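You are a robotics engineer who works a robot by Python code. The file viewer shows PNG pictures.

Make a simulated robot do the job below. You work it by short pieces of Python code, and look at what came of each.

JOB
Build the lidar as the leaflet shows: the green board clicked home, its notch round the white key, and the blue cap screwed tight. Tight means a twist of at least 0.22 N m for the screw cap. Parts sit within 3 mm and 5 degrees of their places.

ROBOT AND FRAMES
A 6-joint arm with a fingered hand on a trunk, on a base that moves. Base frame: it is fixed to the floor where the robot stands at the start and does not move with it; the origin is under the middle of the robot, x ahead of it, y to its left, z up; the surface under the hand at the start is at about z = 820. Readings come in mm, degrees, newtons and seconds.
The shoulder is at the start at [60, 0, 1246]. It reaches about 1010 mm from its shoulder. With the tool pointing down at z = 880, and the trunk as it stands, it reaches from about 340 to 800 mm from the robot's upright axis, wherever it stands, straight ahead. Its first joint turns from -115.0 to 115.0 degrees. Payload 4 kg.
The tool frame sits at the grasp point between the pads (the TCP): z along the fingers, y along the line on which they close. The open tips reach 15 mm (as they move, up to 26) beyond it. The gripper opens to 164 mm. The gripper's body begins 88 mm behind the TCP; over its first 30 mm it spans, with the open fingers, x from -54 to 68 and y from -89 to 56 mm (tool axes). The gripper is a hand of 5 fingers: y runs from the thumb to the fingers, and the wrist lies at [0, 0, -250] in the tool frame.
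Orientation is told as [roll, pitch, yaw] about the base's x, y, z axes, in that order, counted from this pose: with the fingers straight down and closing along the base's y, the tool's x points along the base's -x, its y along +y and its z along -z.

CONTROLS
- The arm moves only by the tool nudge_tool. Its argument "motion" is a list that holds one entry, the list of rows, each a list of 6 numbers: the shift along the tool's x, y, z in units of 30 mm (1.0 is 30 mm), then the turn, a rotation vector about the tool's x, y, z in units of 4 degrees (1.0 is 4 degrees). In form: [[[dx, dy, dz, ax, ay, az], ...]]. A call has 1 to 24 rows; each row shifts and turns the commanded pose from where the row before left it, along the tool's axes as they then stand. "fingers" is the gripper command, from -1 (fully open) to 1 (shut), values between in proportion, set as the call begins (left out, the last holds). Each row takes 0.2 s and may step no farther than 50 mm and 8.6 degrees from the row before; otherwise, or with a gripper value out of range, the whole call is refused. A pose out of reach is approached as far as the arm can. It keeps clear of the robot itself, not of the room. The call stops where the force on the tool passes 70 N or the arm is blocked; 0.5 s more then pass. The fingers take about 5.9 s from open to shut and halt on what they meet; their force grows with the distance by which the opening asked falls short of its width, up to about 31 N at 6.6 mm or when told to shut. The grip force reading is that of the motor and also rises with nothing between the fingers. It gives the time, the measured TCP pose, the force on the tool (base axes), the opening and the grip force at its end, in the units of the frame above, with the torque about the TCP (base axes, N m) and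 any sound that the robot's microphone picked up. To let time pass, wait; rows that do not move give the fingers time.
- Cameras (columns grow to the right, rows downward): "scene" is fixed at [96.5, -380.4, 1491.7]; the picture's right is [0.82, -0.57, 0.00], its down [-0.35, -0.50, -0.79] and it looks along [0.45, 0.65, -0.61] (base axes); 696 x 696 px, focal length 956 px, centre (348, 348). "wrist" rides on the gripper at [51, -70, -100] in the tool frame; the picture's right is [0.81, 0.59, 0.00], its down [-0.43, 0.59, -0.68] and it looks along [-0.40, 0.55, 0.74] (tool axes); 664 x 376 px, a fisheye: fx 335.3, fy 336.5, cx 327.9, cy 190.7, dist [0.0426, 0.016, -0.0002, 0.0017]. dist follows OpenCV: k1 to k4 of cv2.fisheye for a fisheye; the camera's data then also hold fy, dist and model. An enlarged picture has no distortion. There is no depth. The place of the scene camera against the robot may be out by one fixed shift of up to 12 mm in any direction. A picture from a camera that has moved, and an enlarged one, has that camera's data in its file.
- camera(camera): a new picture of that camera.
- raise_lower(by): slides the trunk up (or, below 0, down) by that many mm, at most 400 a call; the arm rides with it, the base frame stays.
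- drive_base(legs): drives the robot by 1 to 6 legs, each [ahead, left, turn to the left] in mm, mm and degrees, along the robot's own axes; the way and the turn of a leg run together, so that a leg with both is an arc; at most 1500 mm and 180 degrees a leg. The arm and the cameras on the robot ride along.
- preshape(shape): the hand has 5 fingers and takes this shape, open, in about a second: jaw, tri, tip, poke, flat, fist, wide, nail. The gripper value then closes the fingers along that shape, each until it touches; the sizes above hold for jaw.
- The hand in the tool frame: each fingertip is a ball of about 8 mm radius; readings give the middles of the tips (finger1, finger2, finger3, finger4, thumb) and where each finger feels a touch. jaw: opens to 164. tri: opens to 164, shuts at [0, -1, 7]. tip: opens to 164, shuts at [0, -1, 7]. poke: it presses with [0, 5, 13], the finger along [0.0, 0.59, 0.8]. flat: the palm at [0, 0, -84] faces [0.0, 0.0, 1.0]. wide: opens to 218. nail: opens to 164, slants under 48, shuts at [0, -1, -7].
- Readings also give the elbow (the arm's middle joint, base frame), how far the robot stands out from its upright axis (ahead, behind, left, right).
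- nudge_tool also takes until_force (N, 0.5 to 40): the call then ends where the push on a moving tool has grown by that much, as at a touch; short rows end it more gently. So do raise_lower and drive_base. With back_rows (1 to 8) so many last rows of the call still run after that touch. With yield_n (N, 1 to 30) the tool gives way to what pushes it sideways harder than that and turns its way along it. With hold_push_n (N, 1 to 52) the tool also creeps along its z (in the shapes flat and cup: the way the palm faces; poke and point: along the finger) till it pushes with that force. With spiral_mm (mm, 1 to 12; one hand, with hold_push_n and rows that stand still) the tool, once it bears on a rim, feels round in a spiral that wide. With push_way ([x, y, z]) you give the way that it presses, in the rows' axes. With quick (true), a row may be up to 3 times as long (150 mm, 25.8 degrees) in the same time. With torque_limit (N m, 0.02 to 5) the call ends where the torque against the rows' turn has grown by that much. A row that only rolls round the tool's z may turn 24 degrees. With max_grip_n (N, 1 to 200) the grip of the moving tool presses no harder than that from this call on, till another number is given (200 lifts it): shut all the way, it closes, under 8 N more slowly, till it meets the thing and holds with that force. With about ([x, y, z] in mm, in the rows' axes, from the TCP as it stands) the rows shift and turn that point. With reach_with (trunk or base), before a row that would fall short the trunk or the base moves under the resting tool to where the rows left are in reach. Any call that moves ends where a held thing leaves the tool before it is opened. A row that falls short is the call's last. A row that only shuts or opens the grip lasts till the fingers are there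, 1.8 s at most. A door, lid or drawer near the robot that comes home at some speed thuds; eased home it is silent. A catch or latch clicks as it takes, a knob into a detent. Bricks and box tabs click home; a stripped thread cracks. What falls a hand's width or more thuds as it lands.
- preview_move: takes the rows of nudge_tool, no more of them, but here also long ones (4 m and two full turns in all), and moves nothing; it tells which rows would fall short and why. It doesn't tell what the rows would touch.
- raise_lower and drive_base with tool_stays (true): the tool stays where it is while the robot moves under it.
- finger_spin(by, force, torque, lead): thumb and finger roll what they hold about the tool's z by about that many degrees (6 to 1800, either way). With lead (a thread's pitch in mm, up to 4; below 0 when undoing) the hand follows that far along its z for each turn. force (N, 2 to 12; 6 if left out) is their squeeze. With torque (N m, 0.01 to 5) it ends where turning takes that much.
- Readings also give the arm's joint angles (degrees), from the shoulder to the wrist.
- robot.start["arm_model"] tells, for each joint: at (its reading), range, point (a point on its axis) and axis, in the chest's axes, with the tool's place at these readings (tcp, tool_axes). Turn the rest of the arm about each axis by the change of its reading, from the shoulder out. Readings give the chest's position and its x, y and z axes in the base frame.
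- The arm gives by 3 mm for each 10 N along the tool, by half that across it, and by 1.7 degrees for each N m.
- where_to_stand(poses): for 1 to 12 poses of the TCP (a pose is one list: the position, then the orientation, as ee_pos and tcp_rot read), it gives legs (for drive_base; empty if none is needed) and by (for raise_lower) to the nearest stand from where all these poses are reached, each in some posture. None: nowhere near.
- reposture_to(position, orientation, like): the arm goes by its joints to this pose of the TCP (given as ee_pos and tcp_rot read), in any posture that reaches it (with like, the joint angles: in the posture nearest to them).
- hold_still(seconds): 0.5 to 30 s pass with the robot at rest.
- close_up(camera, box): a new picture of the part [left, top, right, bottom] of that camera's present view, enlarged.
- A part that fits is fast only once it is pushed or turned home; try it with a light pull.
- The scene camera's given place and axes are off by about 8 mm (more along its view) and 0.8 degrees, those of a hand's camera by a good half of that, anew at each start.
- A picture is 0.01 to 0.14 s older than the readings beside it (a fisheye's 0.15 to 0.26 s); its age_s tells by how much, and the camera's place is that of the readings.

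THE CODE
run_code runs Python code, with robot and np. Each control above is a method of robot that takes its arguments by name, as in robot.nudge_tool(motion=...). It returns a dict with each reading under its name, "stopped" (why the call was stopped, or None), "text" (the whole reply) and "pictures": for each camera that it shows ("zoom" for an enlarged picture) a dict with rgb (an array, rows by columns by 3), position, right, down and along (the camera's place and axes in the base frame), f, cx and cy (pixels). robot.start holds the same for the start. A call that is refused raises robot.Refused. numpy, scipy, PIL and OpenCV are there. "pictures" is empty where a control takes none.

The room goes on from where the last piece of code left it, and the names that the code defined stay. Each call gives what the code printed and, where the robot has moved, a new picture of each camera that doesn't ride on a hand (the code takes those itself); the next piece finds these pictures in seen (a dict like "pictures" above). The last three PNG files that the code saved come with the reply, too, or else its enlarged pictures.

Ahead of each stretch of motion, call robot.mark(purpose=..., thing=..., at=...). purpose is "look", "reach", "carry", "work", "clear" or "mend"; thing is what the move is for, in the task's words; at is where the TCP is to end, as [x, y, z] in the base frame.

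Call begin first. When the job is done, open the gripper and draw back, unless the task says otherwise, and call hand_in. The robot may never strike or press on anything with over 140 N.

Request:
begin()

```text
The code runs in /workdir/runs/start0.
time_s: 0.0
ee_pos: [514.5, 65.4, 1096.4]
tcp_rot: [-0.1, 0.1, 0.0]
wrist_force: [0.4, 0.1, -0.3]
moment: [-0.04, 0.02, 0.0]
width: 164.2
grasp_force: 0.1
shape: jaw
fingertips: [[84.9, -28.4, 6.4], [52.9, 73.3, 7.7], [-53.2, 72.9, 7.1], [-84.8, -28.4, 6.5], [0.0, -90.3, 6.5]]
joint angles: [-8.1, 14.3, 0.0, 115.9, 0.0, 49.8, -81.9]
elbow: [184.5, 16.3, 1577.7]
trunk travel left (down, up): [-774.0, 216.0]
robot x, y, heading: [2.7, -0.5, 0.3]
stands out: [612.0, 308.0, 308.0, 308.0]
chest position: [2.8, 1.5, 1246.4]
chest axes: [[1.0, 0.0, -0.0012], [0.0, 1.0, -0.0011], [0.0012, 0.0011, 1.0]]
at 0 s; pictures: scene
```

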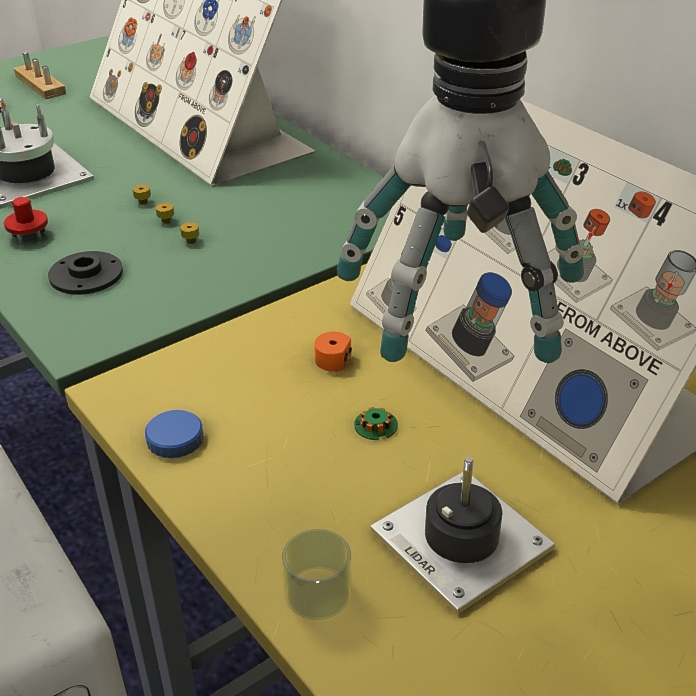

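```python
from PIL import Image
import json
print({k:v for k,v in robot.start.items() if k not in ('pictures','text')})
def save(p,name):
    Image.fromarray(p['rgb']).save(name)
r=robot.camera(camera='wrist'); w0=r['pictures']['wrist']; print({k:v for k,v in w0.items() if k!='rgb'})
Image.fromarray(w0['rgb']).resize((1328,752),Image.LANCZOS).save('w0.png')
r=robot.close_up(camera='scene',box=[340,120,696,476]); save(r['pictures']['zoom'],'z1.png')
print({k:v for k,v in r['pictures']['zoom'].items() if k!='rgb'})
r=robot.close_up(camera='scene',box=[360,430,570,640]); save(r['pictures']['zoom'],'z2.png')
```

```text
{'stopped': None, 'time_s': 0.0, 'ee_pos': [514.5, 65.4, 1096.4], 'tcp_rot': [-0.1, 0.1, 0.0], 'wrist_force': [0.4, 0.1, -0.3], 'moment': [-0.04, 0.02, 0.0], 'width': 164.2, 'grasp_force': 0.1, 'shape': 'jaw', 'fingertips': [[84.9, -28.4, 6.4], [52.9, 73.3, 7.7], [-53.2, 72.9, 7.1], [-84.8, -28.4, 6.5], [0.0, -90.3, 6.5]], 'joint angles': [-8.1, 14.3, 0.0, 115.9, 0.0, 49.8, -81.9], 'elbow': [184.5, 16.3, 1577.7], 'trunk travel left (down, up)': [-774.0, 216.0], 'robot x, y, heading': [2.7, -0.5, 0.3], 'stands out': [612.0, 308.0, 308.0, 308.0], 'chest position': [2.8, 1.5, 1246.4], 'chest axes': [[1.0, 0.0, -0.0012], [0.0, 1.0, -0.0011], [0.0012, 0.0011, 1.0]], 'arm_model': {'at': [-8.13, 14.28, 0.0, 115.94, -0.01, 49.78, -81.87], 'range': [[-112.0, 112.0], [-18.0, 155.0], [0.0, 0.0], [2.0, 147.0], [-164.0, 164.0], [-81.0, 81.0], [-172.0, 172.0]], 'point': [[58.7, -1.2, -99.6], [58.5, -1.3, 0.4], [84.3, 2.2, 103.0], [181.7, 16.0, 332.8], [304.4, 33.5, 279.2], [512.4, 63.4, 102.0], [512.5, 63.5, 32.0]], 'axis': [[0.0012, 0.0011, -1.0], [-0.1414, 0.99, 0.0009], [0.0, 0.0, 0.0], [-0.1414, 0.99, 0.0009], [0.7566, 0.1087, -0.6447], [-0.1415, 0.9899, 0.0008], [0.0012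, 0.001, -1.0]], 'slides': [False, False, False, False, False, False, False], 'tcp': [512.7, 63.7, -148.1], 'tool_axes': [[-1.0, -0.0001, -0.0012], [-0.0001, 1.0, 0.001], [0.0012, 0.001, -1.0]]}}
{'position': array([ 463. ,   -2.8, 1196.2]), 'right': array([-0.8086,  0.5884, -0.0009]), 'down': array([0.4329, 0.596 , 0.6763]), 'along': array([ 0.3985,  0.5464, -0.7367]), 'f': 335.3, 'cx': 327.9, 'cy': 190.7, 'fy': 336.5, 'dist': array([ 0.0426,  0.016 , -0.0002,  0.0017]), 'model': 'fisheye', 'age_s': 0.236}
{'position': array([  96.5, -380.4, 1491.7]), 'right': array([ 0.8206, -0.5715,  0.    ]), 'down': array([-0.3477, -0.4993, -0.7936]), 'along': array([ 0.4535,  0.6512, -0.6084]), 'f': 1869.3, 'cx': 15.6, 'cy': 445.8, 'age_s': 0.042}
at 0 s; pictures: w0.png, z1.png, z2.png
```

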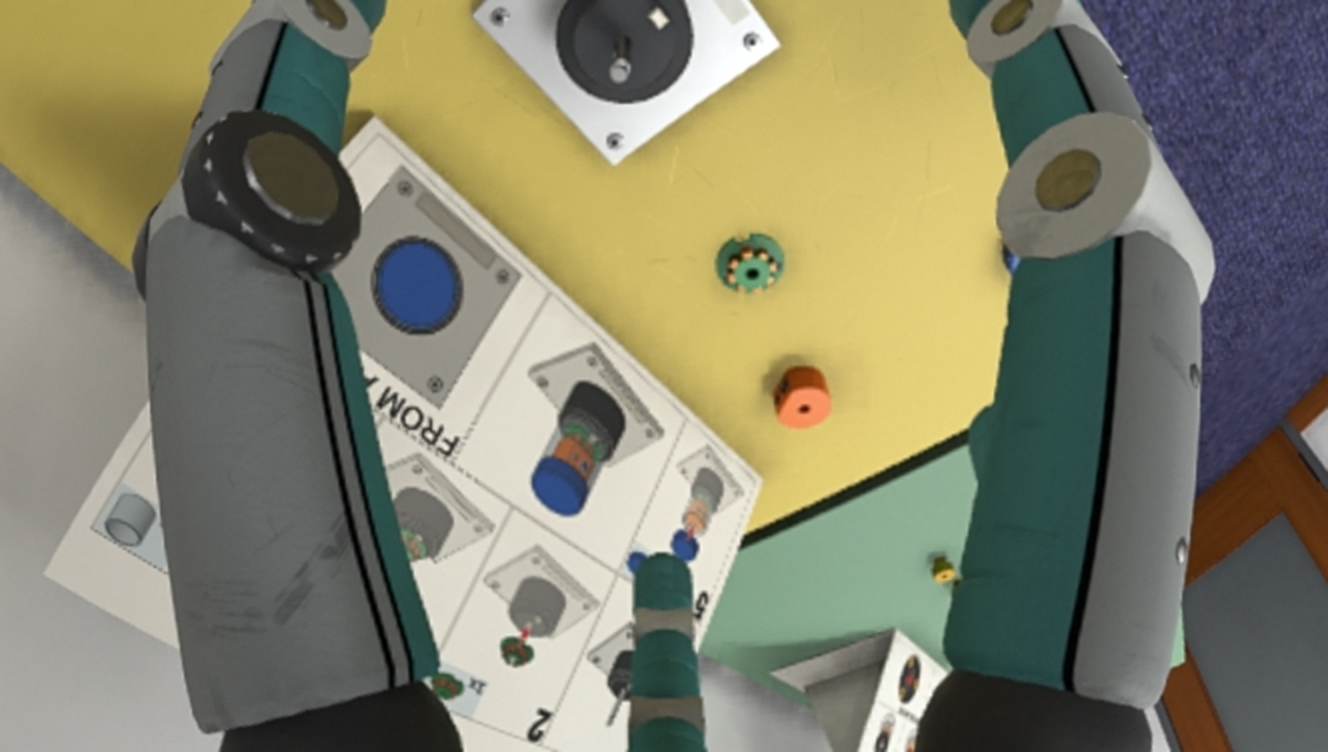

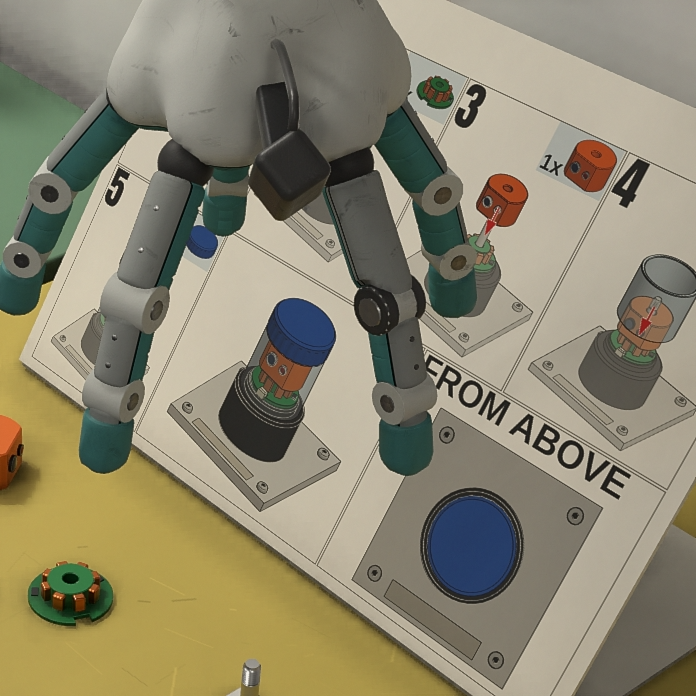

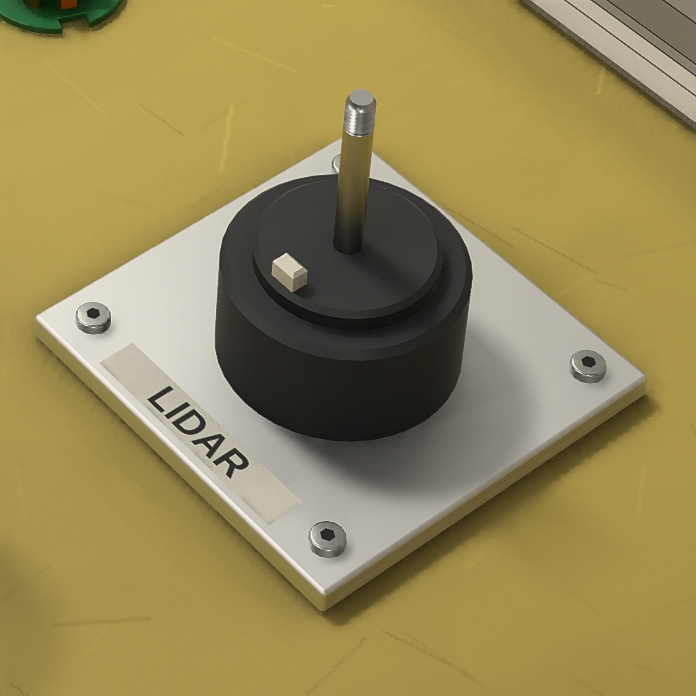

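```python
def cu(cam,box,name=None):
    r=robot.close_up(camera=cam,box=box); p=r['pictures']['zoom']
    if name: save(p,name)
    return p
zA=cu('scene',[420,262,536,388],'z1.png')
zB=cu('scene',[550,170,680,310],'z2.png')
zC=cu('scene',[596,236,696,356],'z3.png')
```

```text
at 0 s; pictures: z1.png, z2.png, z3.png
```

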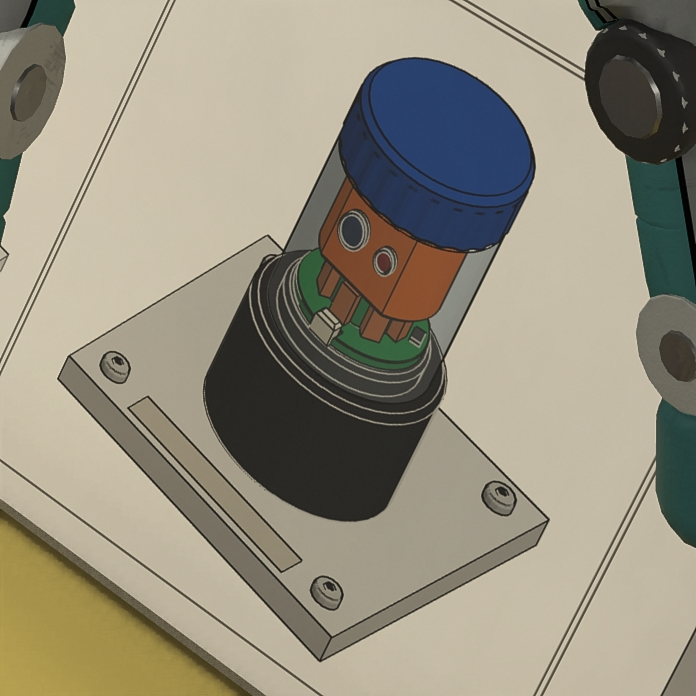

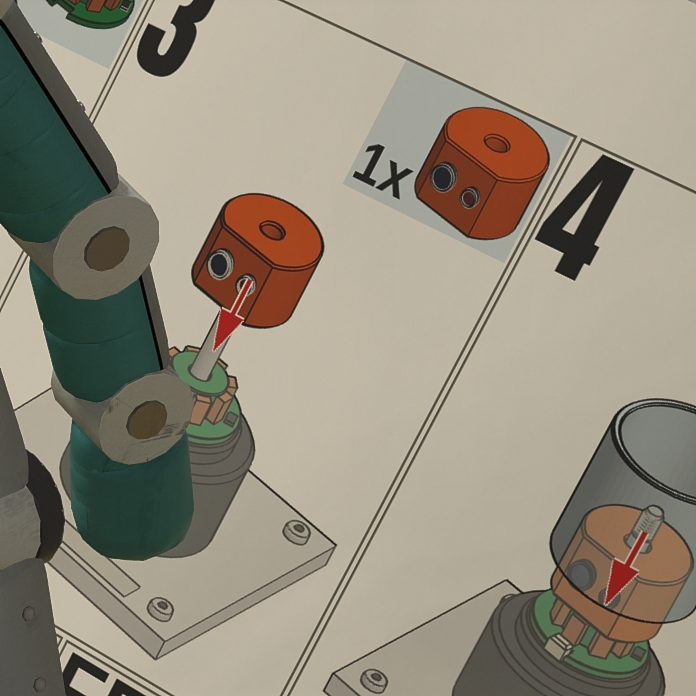

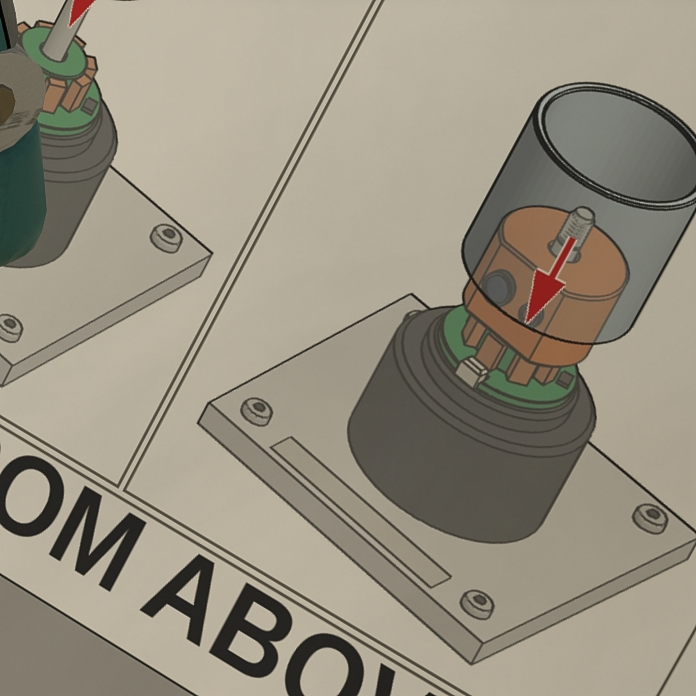

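```python
zb=cu('scene',[295,325,411,441],'z1.png')
zc=cu('scene',[116,376,232,492],'z2.png')
zt=cu('scene',[260,515,376,631],'z3.png')
for z in (zb,zc,zt): print(z['f'],z['cx'],z['cy'],z['rgb'].shape)
```

```text
5736.7 318.0 138.0 (696, 696, 3)
5736.7 1392.0 -168.0 (696, 696, 3)
5736.7 528.0 -1002.0 (696, 696, 3)
at 0 s; pictures: z1.png, z2.png, z3.png
```

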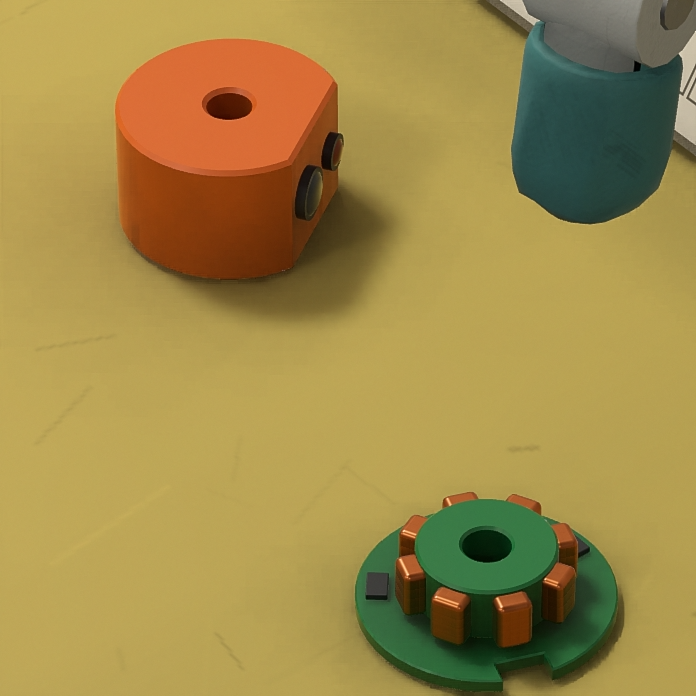

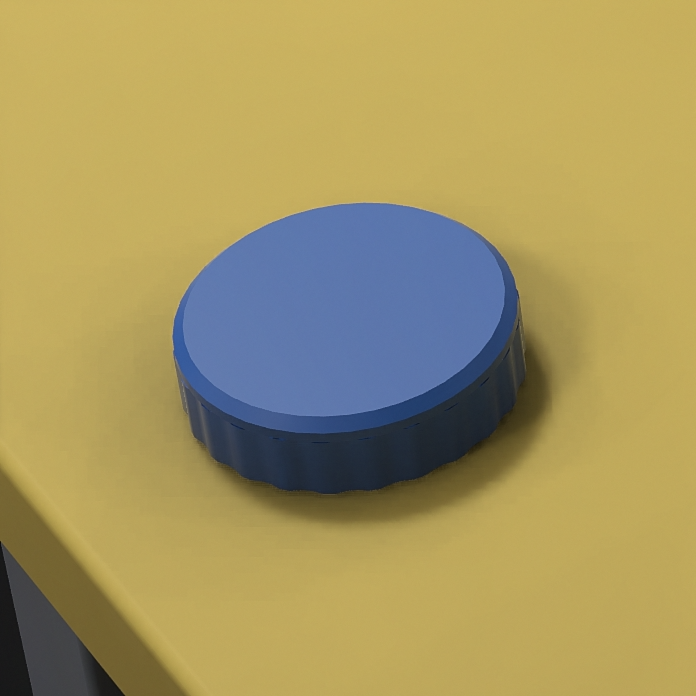

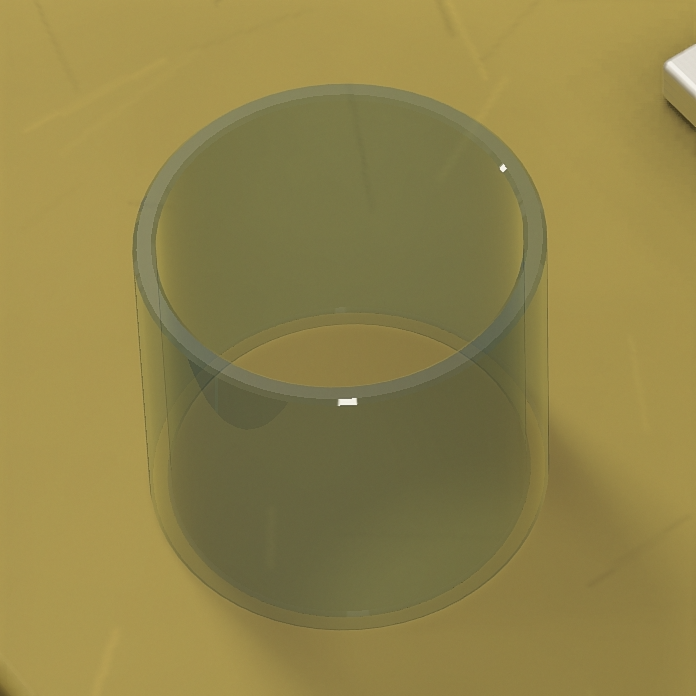

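```python
wb=cu('wrist',[335,100,445,225],'z1.png')
wl=cu('wrist',[230,0,400,100],'z2.png')
wf=cu('wrist',[200,200,390,376],'z3.png')
for z in (wb,wl,wf): print({k:v for k,v in z.items() if k!='rgb'},z['rgb'].shape)
```

```text
{'position': array([ 463. ,   -2.8, 1196.2]), 'right': array([-0.8086,  0.5884, -0.0009]), 'down': array([0.4329, 0.596 , 0.6763]), 'along': array([ 0.3985,  0.5464, -0.7367]), 'f': 1696.6, 'cx': 0.2, 'cy': 484.2, 'age_s': 0.236} (664, 664, 3)
{'position': array([ 463. ,   -2.8, 1196.2]), 'right': array([-0.8086,  0.5884, -0.0009]), 'down': array([0.4329, 0.596 , 0.6763]), 'along': array([ 0.3985,  0.5464, -0.7367]), 'f': 1162.9, 'cx': 384.3, 'cy': 865.5, 'age_s': 0.236} (664, 664, 3)
{'position': array([ 463. ,   -2.8, 1196.2]), 'right': array([-0.8086,  0.5884, -0.0009]), 'down': array([0.4329, 0.596 , 0.6763]), 'along': array([ 0.3985,  0.5464, -0.7367]), 'f': 1032.1, 'cx': 452.2, 'cy': -8.9, 'age_s': 0.236} (664, 664, 3)
at 0 s; pictures: z1.png, z2.png, z3.png
```

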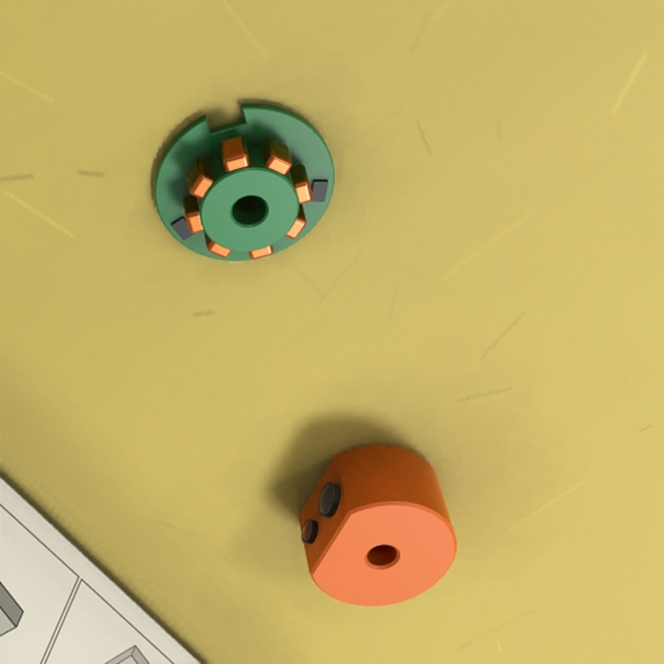

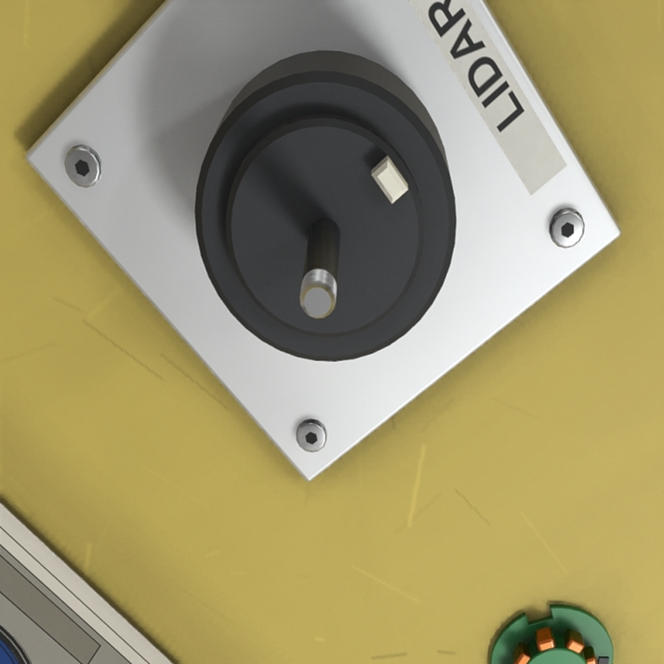

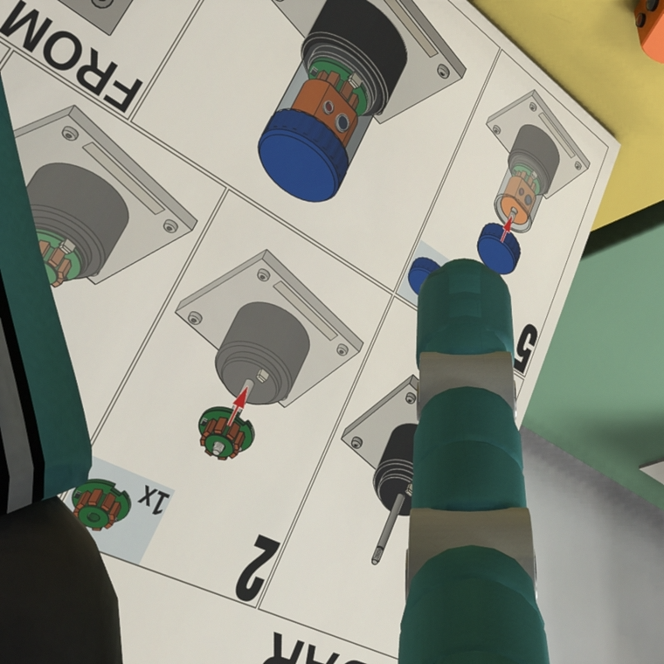

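```python
import cv2
from scipy.spatial.transform import Rotation as Rot
from scipy.optimize import least_squares
zl=cu('scene',[360,430,570,640])
def ray(p,u,v):
    if p.get('model')=='fisheye':
        K=np.array([[p['f'],0,p['cx']],[0,p['fy'],p['cy']],[0,0,1.]])
        x,y=cv2.fisheye.undistortPoints(np.array([[[u,v]]],float),K,np.array(p['dist'],float))[0,0]
    else:
        x=(u-p['cx'])/p['f']; y=(v-p['cy'])/p['f']
    d=np.array(p['along'])+x*np.array(p['right'])+y*np.array(p['down'])
    return np.array(p['position'],float),d/np.linalg.norm(d)
def onz(p,u,v,z):
    o,d=ray(p,u,v); return o+d*(z-o[2])/d[2]
def proj(p,X):
    X=np.atleast_2d(X)-p['position']
    M=np.array([p['right'],p['down'],p['along']]).T
    c=np.linalg.solve(M,X.T).T
    if p.get('model')=='fisheye':
        K=np.array([[p['f'],0,p['cx']],[0,p['fy'],p['cy']],[0,0,1.]])
        return cv2.fisheye.distortPoints((c[:,:2]/c[:,2:]).reshape(-1,1,2),K,np.array(p['dist'],float)).reshape(-1,2)
    return np.c_[p['cx']+p['f']*c[:,0]/c[:,2],p['cy']+p['f']*c[:,1]/c[:,2]]
def tri(*obs):
    A=np.zeros((3,3));b=np.zeros(3);rs=[]
    for p,u,v in obs:
        o,d=ray(p,u,v);M=np.eye(3)-np.outer(d,d);A+=M;b+=M@o;rs.append((o,M))
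    X=np.linalg.solve(A,b)
    return X.round(1),[round(float(np.linalg.norm(M@(X-o))),1) for o,M in rs]
np.set_printoptions(suppress=True,precision=2)
pairs={'board':((zb,485,544),(wb,250,210)),'head':((zb,229,103),(wb,382,556)),'shaft':((zl,361,97),(wl,317,302)),
's1':((zl,93,313),(wl,567,229)),'s2':((zl,588,362),(wl,82,167)),'c1':((zl,35,318),(wl,620,236)),'c2':((zl,647,379),(wl,27,157)),
'key':((zl,290,265),(wl,390,180)),'scr':((zb,524,449),(wb,203,314)),'chip':((zb,377,583),(wb,320,189))}
for k,v in pairs.items(): print(k,tri(*v))
print(onz(zc,350,385,820),onz(zt,349,470,820))
```

```text
board (array([560. , 238.3, 810.2]), [3.7, 3.7])
head (array([584.9, 355.9, 828.2]), [5.1, 5.1])
shaft (array([528.8,  57.5, 904. ]), [1.6, 1.6])
s1 (array([476.5, 103.5, 812.4]), [2.6, 2.6])
s2 (array([581.1,   8.8, 810.7]), [0.6, 0.6])
c1 (array([464.8, 115.8, 806.9]), [2.9, 2.9])
c2 (array([593.9,  -2.3, 805.6]), [0.6, 0.6])
key (array([506.1,  55.2, 855.8]), [1.9, 1.9])
scr (array([594.2, 272.6, 792. ]), [4.1, 4.1])
chip (array([543. , 247.9, 802.8]), [3.9, 3.9])
[362.21 312.85 820.  ] [376.65  67.04 820.  ]
at 0 s; pictures: 014_zoom.png
```

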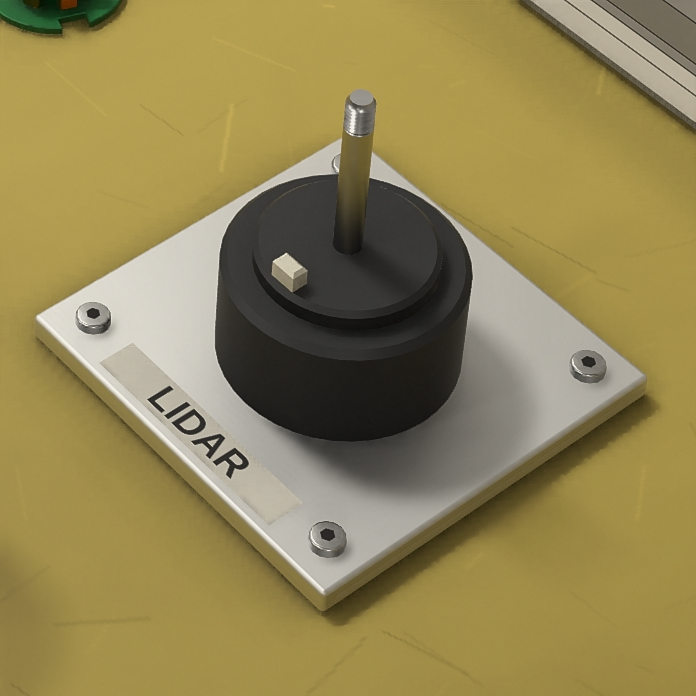

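```python
R0=np.diag([-1.,1,-1])
def Rtool(rpy): return Rot.from_euler('xyz',rpy,degrees=True).as_matrix()@R0
st=robot.start
s0=st['pictures']['scene']
T=np.array(st['ee_pos'])+ (Rtool(st['tcp_rot'])@np.array(st['fingertips']).T).T
print(T,proj(s0,T))
def draw(p,pts,name,rad=None):
    im=p['rgb'].copy()
    for X,(u,v) in zip(np.atleast_2d(pts),proj(p,pts)):
        cv2.drawMarker(im,(int(round(u)),int(round(v))),(255,0,0),cv2.MARKER_CROSS,9,1)
        if rad:
            d=(X-p['position'])@p['along']; cv2.circle(im,(int(round(u)),int(round(v))),int(rad*p['f']/d),(255,0,0),1)
    Image.fromarray(im).save(name)
f1=cu('scene',[315,245,435,365]); draw(f1,T,'z1.png',8)
f2=cu('scene',[495,245,615,365]); draw(f2,T,'z2.png',8)
f3=cu('scene',[360,0,610,250]); draw(f3,np.r_[T,[np.array(st['ee_pos'])+[0,0,h] for h in (0,100,150,180,200,250)],[w0['position']]],'z3.png')
```

```text
[[ 429.59   36.99 1090.2 ]
 [ 461.59  138.69 1088.66]
 [ 567.69  138.29 1089.08]
 [ 599.29   36.99 1089.8 ]
 [ 514.49  -24.91 1090.06]] [[397.88 340.  ]
 [351.76 263.39]
 [456.33 224.01]
 [571.56 265.44]
 [548.92 342.12]]
at 0 s; pictures: z1.png, z2.png, z3.png
```

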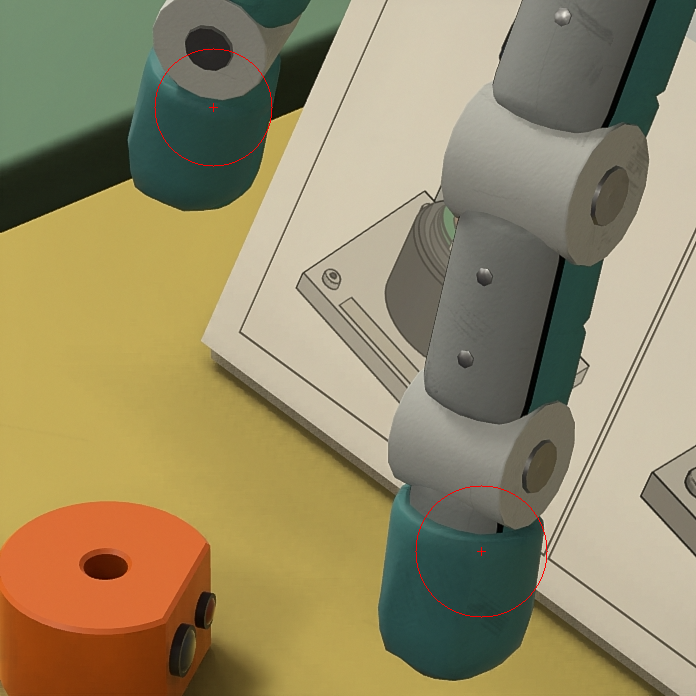

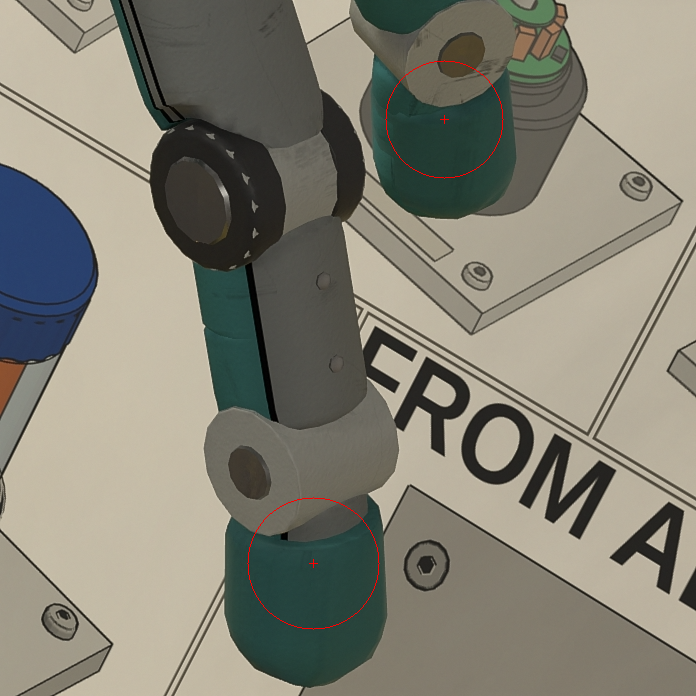

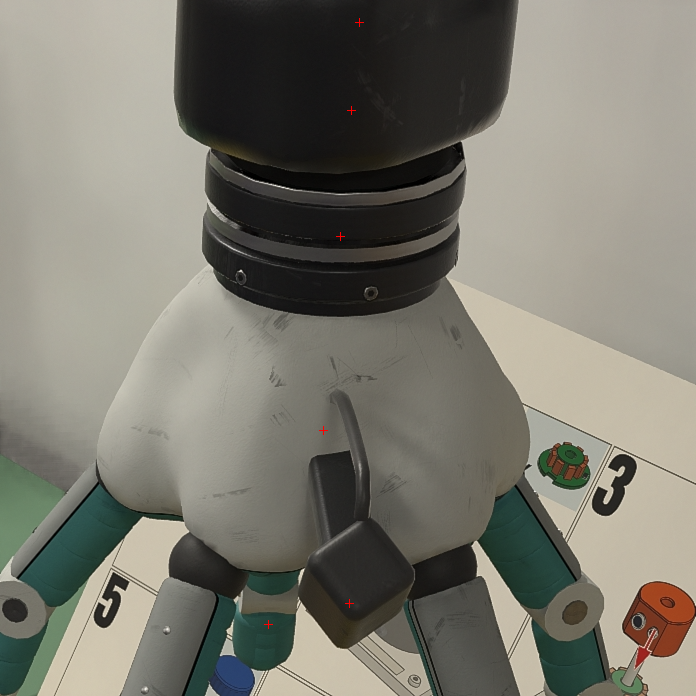

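```python
OBS=[]  # (name, pic, cam, u, v, sigma px)
KNOWN=[] # (X, pic, cam,u,v, sigma px)
def camof(p): return 's' if abs(p['position'][2]-1491.7)<1 and abs(p['position'][1]+380.4)<1 else 'w'
def ob(name,p,u,v,s=1.5): OBS.append((name,{k:x for k,x in p.items() if k!='rgb'},u,v,s))
for k,v in pairs.items():
    for p,a,b in v: ob(k,p,a,b,3 if k in('c1','c2','scr','key') else 1.5)
ob('s3',wl,311,437); ob('s4',zl,328,535)
ob('scr2',zb,229,650,4); ob('scr2',wb,423,137,3)
ob('scr3',zb,346,465,4); ob('scr3',wb,322,297,3)
ob('scr4',zb,76,343,5); ob('scr4',wb,484,394,3)
KNOWN=[(T[1],f1,192,150,10),(T[0],f1,455,610,10),(T[3],f2,444,156,10),(T[4],f2,306,615,10),(T[2],f3,264,645,5)]
CAL=np.zeros(12)
def orth(M):
    U,S,Vt=np.linalg.svd(M); return U@Vt
def cor(p,cal=None):
    cal=CAL if cal is None else cal
    if p.get('cor'): return p
    c=cal[:6] if camof(p)=='s' else cal[6:12]
    M=orth(np.array([p['right'],p['down'],p['along']]).T)
    q=dict(p); q['position']=np.array(p['position'])+M@c[:3]
    M2=M@Rot.from_rotvec(np.radians(c[3:])).as_matrix()
    q['right'],q['down'],q['along']=M2.T; q['cor']=True
    return q
def BA(extra=None,verbose=True):
    global CAL,PT
    names=sorted({o[0] for o in OBS})
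    X0=[]
    for n in names:
        oo=[(cor(o[1]),o[2],o[3]) for o in OBS if o[0]==n]
        X0.append(tri(*oo)[0] if len(oo)>1 else onz(*oo[0],825))
    def res(x):
        cal=x[:12];P=dict(zip(names,x[12:].reshape(-1,3)));r=[]
        r+=list(cal[:3]/[8,8,11])+list(cal[3:6]/0.55)+list(cal[6:9]/[2.5,2.5,4])+list(cal[9:12]/0.3)
        for n,p,u,v,s in OBS: r+=list((proj(cor(p,cal),P[n])[0]-[u,v])/s)
        for X,p,u,v,s in KNOWN: r+=list((proj(cor(p,cal),X)[0]-[u,v])/s)
        if extra: r+=list(extra(P))
        return np.array(r)
    sol=least_squares(res,np.r_[CAL,np.ravel(X0)])
    CAL=sol.x[:12];PT=dict(zip(names,sol.x[12:].reshape(-1,3)))
    sd=np.sqrt(np.diag(np.linalg.pinv(sol.jac.T@sol.jac)))
    if verbose:
        print('cal',CAL,'sd',sd[:12],'cost',sol.cost,len(sol.fun))
        for i,n in enumerate(names): print(n,PT[n],sd[12+3*i:15+3*i])
    return sol
def ex(P):
    s=[P['s1'],P['s3'],P['s2'],P['s4']];c=np.mean(s,0)
    r=[(a[2]-c[2])/0.1 for a in s]
    r+=list(((s[0]+s[2])-(s[1]+s[3]))[:2]/0.2)
    r+=[(np.linalg.norm(s[0]-s[2])-np.linalg.norm(s[1]-s[3]))/0.2]
    r+=[(P['c1'][2]-P['c2'][2])/0.2]
    r+=[(P[k][2]-P['scr'][2])/0.1 for k in P if k.startswith('scr')]
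    r+=[(P['scr'][2]-820)/10]
    return r
sol=BA(ex)
```

```text
cal [ 4.26 -3.14  9.34  0.3  -0.14  0.14 -2.44 -1.47  0.42  0.15 -0.07 -0.02] sd [3.31 3.28 4.92 0.26 0.26 0.23 1.31 1.73 3.43 0.24 0.23 0.25] cost 3.0011882796531575 91
board [553.44 222.29 834.48] [3.11 4.44 5.03]
c1 [464.34 108.41 826.69] [2.5  3.37 4.82]
c2 [587.23  -5.14 826.69] [3.3  2.62 4.82]
chip [538.   232.71 825.81] [3.01 4.53 5.1 ]
head [579.66 339.47 846.45] [3.69 6.3  5.7 ]
key [503.68  49.96 874.57] [2.64 2.86 4.44]
s1 [475.54  96.59 831.98] [2.48 3.2  4.6 ]
s2 [574.89   5.38 831.98] [3.12 2.61 4.6 ]
s3 [570.89 100.6  831.98] [3.09 3.21 4.6 ]
s4 [479.54   1.36 831.98] [2.51 2.61 4.6 ]
scr [584.37 252.47 820.16] [3.46 4.84 5.29]
scr2 [510.71 238.24 820.16] [2.87 4.67 5.29]
scr3 [555.42 266.97 820.16] [3.24 4.99 5.3 ]
scr4 [534.58 324.01 820.16] [3.17 5.63 5.3 ]
shaft [524.69  51.44 922.4 ] [2.64 2.75 3.77]
at 0 s; pictures: none, as the robot has not moved
```

```python
def fitc(p,pts,z):
    Q=np.array([onz(cor(p),u,v,z)[:2] for u,v in pts])
    A=np.c_[2*Q,np.ones(len(Q))];s=np.linalg.lstsq(A,(Q**2).sum(1),rcond=None)[0]
    r=np.sqrt(s[2]+s[0]**2+s[1]**2)
    return s[:2],round(r,2),round(float(np.std(np.linalg.norm(Q-s[:2],axis=1))),2)
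def fitz(p,pts,c):
    f=lambda z: fitc(p,pts,z[0])[0]-c[:2]
    z=least_squares(f,[850.]).x[0]
    return round(z,1),fitc(p,pts,z)
S=np.array([525.0,51.2])
print('platform top',fitz(zl,[(258,243),(437,250),(345,311),(300,186),(400,191),(410,291)],S))
print('platform top w',fitz(wl,[(232,222),(420,230),(325,126),(325,333)],S))
print('body top outer',fitz(zl,[(219,258),(472,268),(345,360),(280,345),(420,339),(290,180)],S))
print('body w',fitz(wl,[(195,215),(456,220),(330,361),(325,70)],S))
print('shaft foot',fitz(zl,[(333,244),(347,254),(361,246)],S))
B=PT['board'];H=PT['head']
print('hub top',fitc(zb,[(415,545),(559,546),(487,499),(487,594)],B[2]))
print('hole',fitc(zb,[(459,544),(512,544),(485,526),(485,562)],B[2]))
print('disc top',fitz(zb,[(356,592),(618,595),(470,682),(400,658),(590,652)],B))
print('disc top w',fitz(wb,[(156,187),(334,175),(270,107),(180,131),(240,261)],B))
print('head top',fitc(zb,[(116,108),(230,39),(220,176),(150,158),(310,58)],H[2]))
print('head bot',fitz(zb,[(121,228),(160,267),(225,279),(280,272)],H))
print('head hole',fitc(zb,[(202,103),(256,103),(229,87),(229,120)],H[2]))
for p,a,b in((zb,(290,163),(333,84)),(wb,(349,512),(312,571))):
    A_,B_=onz(cor(p),*a,H[2]),onz(cor(p),*b,H[2]);d=B_-A_;print('flat',A_,B_,np.degrees(np.arctan2(d[1],d[0]))-90)
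for p,ps in((zb,[(502,681),(553,671),(496,663),(543,654)]),(wb,[(243,106),(206,116),(245,122),(211,131)])):
    Q=np.array([onz(cor(p),*a,823.5) for a in ps]);d=Q.mean(0)-B;print('notch',Q,np.degrees(np.arctan2(d[1],d[0])),np.linalg.norm(Q[0]-Q[1]),np.linalg.norm(Q[2]-Q[3]))
Q=np.array([onz(cor(wl),*a,874.5) for a in [(372,172),(388,160),(408,189),(391,203)]]);print('key',Q)
d=PT['s1']-PT['s3'];print('plate',np.degrees(np.arctan2(d[1],d[0])))
print('coil tops',[ (onz(cor(wb),*a,B[2]-1)-B)[:2] for a in [(236,160),(279,163),(304,191),(296,228),(261,253),(219,249),(194,222),(201,186)]])
tb=fitc(zt,[(150,490),(548,480),(345,630),(350,312),(200,579),(500,573)],820);print('tube bot',tb)
print('tube top',fitz(zt,[(133,245),(547,238),(342,84),(340,399)],tb[0]), fitz(zt,[(156,245),(524,238),(342,95),(340,387)],tb[0]))
cb=fitc(zc,[(186,420),(240,476),(330,494),(430,477),(500,425),(526,370)],820);print('cap bot',cb)
print('cap top',fitz(zc,[(183,328),(505,290),(365,203),(325,416),(440,386),(230,396)],cb[0]))
print('cap rim',fitz(zc,[(173,335),(519,300),(325,433),(450,398),(220,408)],cb[0]))
```

```text
platform top (np.float64(869.3), (array([525. ,  51.2]), np.float64(23.88), 0.65))
platform top w (np.float64(868.5), (array([524.7 ,  51.52]), np.float64(23.83), 0.04))
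body top outer (np.float64(860.8), (array([524.59,  51.61]), np.float64(33.52), 0.86))
body w (np.float64(860.6), (array([524.98,  51.22]), np.float64(33.77), 0.05))
shaft foot (np.float64(868.6), (array([524.98,  51.22]), np.float64(3.74), 0.0))
hub top (array([553.4 , 221.67]), np.float64(12.41), 0.01)
hole (array([553.51, 222.26]), np.float64(4.64), 0.07)
disc top (np.float64(823.0), (array([553.92, 221.92]), np.float64(22.75), 0.13))
disc top w (np.float64(823.1), (array([553.79, 222.15]), np.float64(23.04), 0.4))
head top (array([579.18, 338.44]), np.float64(21.33), 0.06)
head bot (np.float64(820.9), (array([579.29, 339.72]), np.float64(20.9), 0.19))
head hole (array([579.59, 339.37]), np.float64(5.09), 0.05)
flat [578.52 317.75 846.45] [598.96 333.19 846.45] -52.957365573014634
flat [579.04 318.29 846.45] [599.05 333.   846.45] -53.67307521745762
notch [[542.46 202.11 823.5 ]
 [551.08 199.13 823.5 ]
 [544.3  206.35 823.5 ]
 [552.25 203.56 823.5 ]] -106.86632675494091 9.121347738602807 8.419999951634322
notch [[542.18 201.99 823.5 ]
 [551.   199.01 823.5 ]
 [544.06 206.14 823.5 ]
 [552.2  203.36 823.5 ]] -107.17285318734146 9.30947282261736 8.603525124894777
key [[506.13  46.11 874.5 ]
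 [501.52  46.34 874.5 ]
 [501.2   54.19 874.5 ]
 [506.32  54.22 874.5 ]]
plate -177.59245753303915
coil tops [array([ -4.33, -13.97]), array([-12.45,  -7.02]), array([-13.46,   3.67]), array([-6.44, 12.12]), array([ 4.59, 13.54]), array([12.66,  6.16]), array([13.52, -4.61]), array([  6.52, -12.64])]
tube bot (array([385.69,  76.8 ]), np.float64(28.57), 0.19)
tube top (np.float64(869.7), (array([385.51,  76.91]), np.float64(28.46), 0.28)) (np.float64(869.7), (array([385.51,  76.91]), np.float64(25.84), 0.28))
cap bot (array([373.05, 324.99]), np.float64(29.17), 0.23)
cap top (np.float64(835.9), (array([373.05, 324.99]), np.float64(27.08), 0.09))
cap rim (np.float64(834.2), (array([373.15, 324.95]), np.float64(29.11), 0.05))
at 0 s; pictures: none, as the robot has not moved
```

```python
print('leaflet foot',onz(cor(s0),620,502,820),onz(cor(s0),350,305,820))
LAST=dict(st)
def pose(r=None):
    r=r or LAST
    return np.array(r['ee_pos'],float),Rtool(r['tcp_rot'])
def show(r):
    print({k:r[k] for k in r if k not in('pictures','text','elbow','stands out','chest axes','arm_model','trunk travel left (down, up)')})
CMD=[*pose()]
def plan(way,rpy,n,start=None,ease=True):
    p0,Ra=start or CMD
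    P=np.array([p0]+[np.array(w,float) for w in way])
    # Bezier through control points, by arc length
    t=np.linspace(0,1,400);Q=np.repeat(P[None],400,0)
    while Q.shape[1]>1: Q=Q[:,:-1]*(1-t)[:,None,None]+Q[:,1:]*t[:,None,None]
    Q=Q[:,0];L=np.r_[0,np.cumsum(np.linalg.norm(np.diff(Q,axis=0),axis=1))]
    if ease:
        v=np.minimum(1,np.minimum((np.arange(n)+0.7)/(0.25*n),(n-np.arange(n)-0.5)/(0.3*n)))
    else: v=np.ones(n)
    s=np.cumsum(v)/v.sum()
    Rb=Rtool(rpy) if np.ndim(rpy)==1 else rpy
    rv=Rot.from_matrix(Ra.T@Rb).as_rotvec()
    rows=[];p,R=p0,Ra;pts=[]
    for si in s:
        pn=np.array([np.interp(si*L[-1],L,Q[:,k]) for k in range(3)]) if L[-1]>1e-6 else p0
        Rn=Ra@Rot.from_rotvec(rv*si).as_matrix()
        rows.append([float(x) for x in np.r_[R.T@(pn-p)/30,np.degrees(Rot.from_matrix(R.T@Rn).as_rotvec())/4]])
        p,R=pn,Rn;pts.append(pn)
    return rows,[p,R],np.array(pts)
def fv(w): return float(np.clip(1-2*w/164,-1,1))
LOG=[]
def nudge(rows,**kw):
    global LAST
    r=robot.nudge_tool(motion=[rows],**kw);LAST=r;LOG.append({k:v for k,v in r.items() if k!='pictures'});show(r);return r
def go(way,rpy,n,still=0,ease=True,**kw):
    global CMD
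    rows,end,pts=plan(way,rpy,n,ease=ease)
    r=nudge(rows+[[0]*6]*still,**kw)
    CMD=end if not r['stopped'] and 'hold_push_n' not in kw else [*pose(r)]
    return r
rows,e,pts=plan([[553.6,222.1,1040],[553.6,222.1,885]],[0,0,19],21)
print(pts); print(robot.preview_move(motion=[rows])['text'])
print(robot.where_to_stand(poses=[[553.6,222,840,0,0,19],[580,339,845,0,0,0],[525,51,950,0,0,-52],[525,51,890,0,0,-124],[385.6,77,860,0,0,-60],[373,325,840,0,0,40],[525,51,930,0,0,60]])['text'])
```

```text
leaflet foot [680.34   1.29 820.  ] [658.94 420.17 820.  ]
[[ 515.07   67.67 1095.58]
 [ 516.44   73.16 1093.51]
 [ 518.59   81.8  1090.05]
 [ 521.51   93.5  1084.91]
 [ 525.14  108.05 1077.7 ]
 [ 529.08  123.81 1068.67]
 [ 532.84  138.92 1058.52]
 [ 536.41  153.22 1047.19]
 [ 539.73  166.52 1034.65]
 [ 542.76  178.65 1020.89]
 [ 545.45  189.43 1005.99]
 [ 547.76  198.71  990.06]
 [ 549.68  206.4   973.25]
 [ 551.2   212.48  955.75]
 [ 552.33  216.99  937.76]
 [ 553.    219.71  921.78]
 [ 553.36  221.15  908.58]
 [ 553.53  221.8   898.28]
 [ 553.59  222.04  890.9 ]
 [ 553.6   222.1   886.48]
 [ 553.6   222.1   885.  ]]
every row is in reach
fingertips at the last pose, as now bent (base frame): [[482.0, 168.0, 878.0], [480.0, 274.0, 879.0], [580.0, 308.0, 879.0], [643.0, 223.0, 879.0], [583.0, 137.0, 879.0]]
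legs: [[75.0, 0.0, 0.0]]
by: 0.0
at 0 s; pictures: scene
```

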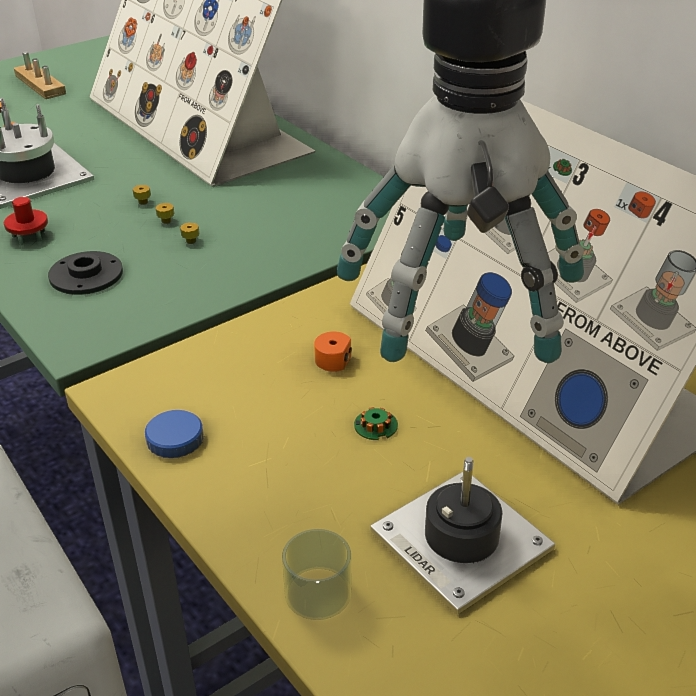

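```python
def prev(p,yaw,start=None):
    rows,_,_=plan([p],[0,0,yaw],4,start=start,ease=False)
    return robot.preview_move(motion=[rows])['text'].split('fingertips')[0]
for p in [[553.6,222,840,0,0,19],[580,339,845,0,0,0],[580,339,960,0,0,0],[525,51,950,0,0,-52],[525,51,890,0,0,-124],[385.6,77,860,0,0,-60],[385.6,77,1000,0,0,-60],[373,325,840,0,0,40],[525,51,930,0,0,60]]:
    print(p,prev(p[:3],p[5]),robot.where_to_stand(poses=[p])['text'].replace('\n',' '))
```

```text
[553.6, 222, 840, 0, 0, 19] every row is in reach
 legs: [] by: 0.0
[580, 339, 845, 0, 0, 0] every row is in reach
 legs: [[75.0, 0.0, 0.0]] by: 0.0
[580, 339, 960, 0, 0, 0] every row is in reach
 legs: [[75.0, 0.0, 0.0]] by: 0.0
[525, 51, 950, 0, 0, -52] every row is in reach
 legs: [] by: 0.0
[525, 51, 890, 0, 0, -124] every row is in reach
 legs: [] by: 0.0
[385.6, 77, 860, 0, 0, -60] every row is in reach
 legs: [] by: 0.0
[385.6, 77, 1000, 0, 0, -60] every row is in reach
 legs: [] by: 0.0
[373, 325, 840, 0, 0, 40] every row is in reach
 legs: [] by: 0.0
[525, 51, 930, 0, 0, 60] every row is in reach
 legs: [] by: 0.0
at 0 s; pictures: scene
```

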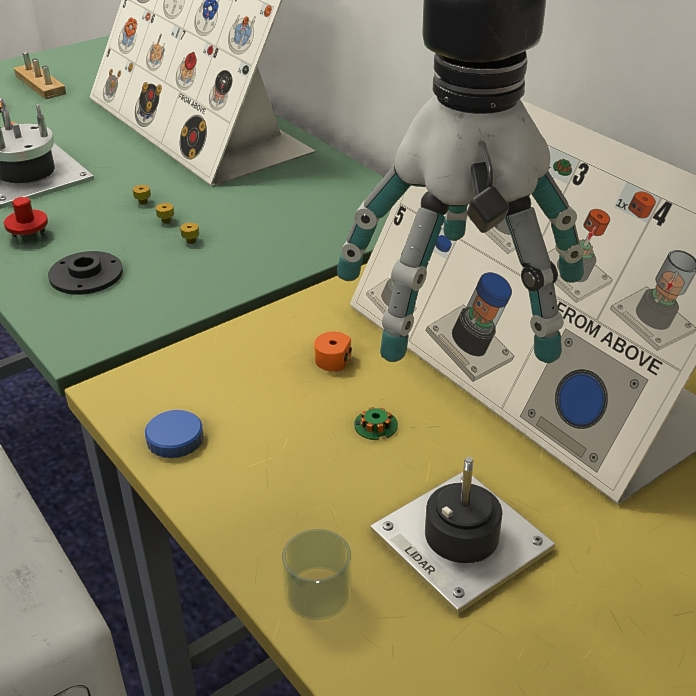

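```python
robot.mark(purpose='reach',thing='green board',at=[553.6,222.1,885])
r=go([[553.6,222.1,1040],[553.6,222.1,885]],[0,0,19],21,fingers=fv(50))
def wpic(name='w.png'):
    p=robot.camera(camera='wrist')['pictures']['wrist']
    if name: Image.fromarray(p['rgb']).resize((1328,752),Image.LANCZOS).save(name)
    return p
def around(cam,X,half,name=None):
    p=s0 if cam=='scene' else wpic(None)
    u,v=proj(cor(p),X)[0];W,Hh=(696,696) if cam=='scene' else (664,376)
    u=min(max(u,half),W-half);v=min(max(v,half),Hh-half)
    return cu(cam,[int(u-half),int(v-half),int(u+half),int(v+half)],name)
def tips(r=None):
    r=r or LAST;p,R=pose(r);return p+(R@np.array(r['fingertips']).T).T
w1=wpic(); print(w1['position'],pose()[1].T@(w1['position']-pose()[0]))
w1z=around('wrist',[553.6,222,828],60,'z1.png')
s1z=around('scene',[553.6,222,850],60); draw(cor(s1z),tips(),'z2.png',8); T1=tips()
```

```text
{'stopped': None, 'time_s': 5.2, 'ee_pos': [552.4, 220.6, 886.2], 'tcp_rot': [0.3, 0.0, 19.2], 'wrist_force': [0.0, 0.0, -0.8], 'moment': [0.03, 0.02, 0.0], 'width': 50.4, 'grasp_force': 0.0, 'shape': 'jaw', 'fingertips': [[30.9, -10.1, 6.7], [19.8, 25.9, 6.9], [-20.0, 26.2, 6.5], [-31.4, -10.0, 7.1], [0.1, -32.9, 6.2]], 'joint angles': [-23.9, 47.3, 0.0, 99.8, 0.6, 32.6, -85.7], "joints allow a turn about the tool's z of": [250.0, -80.0], 'robot x, y, heading': [2.7, -0.5, 0.3], 'chest position': [2.4, 1.7, 1247.0]}
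[528.4 140.  985.9] [  49.17  -67.7  -100.06]
at 5 s; pictures: scene, w.png, z1.png, z2.png
```

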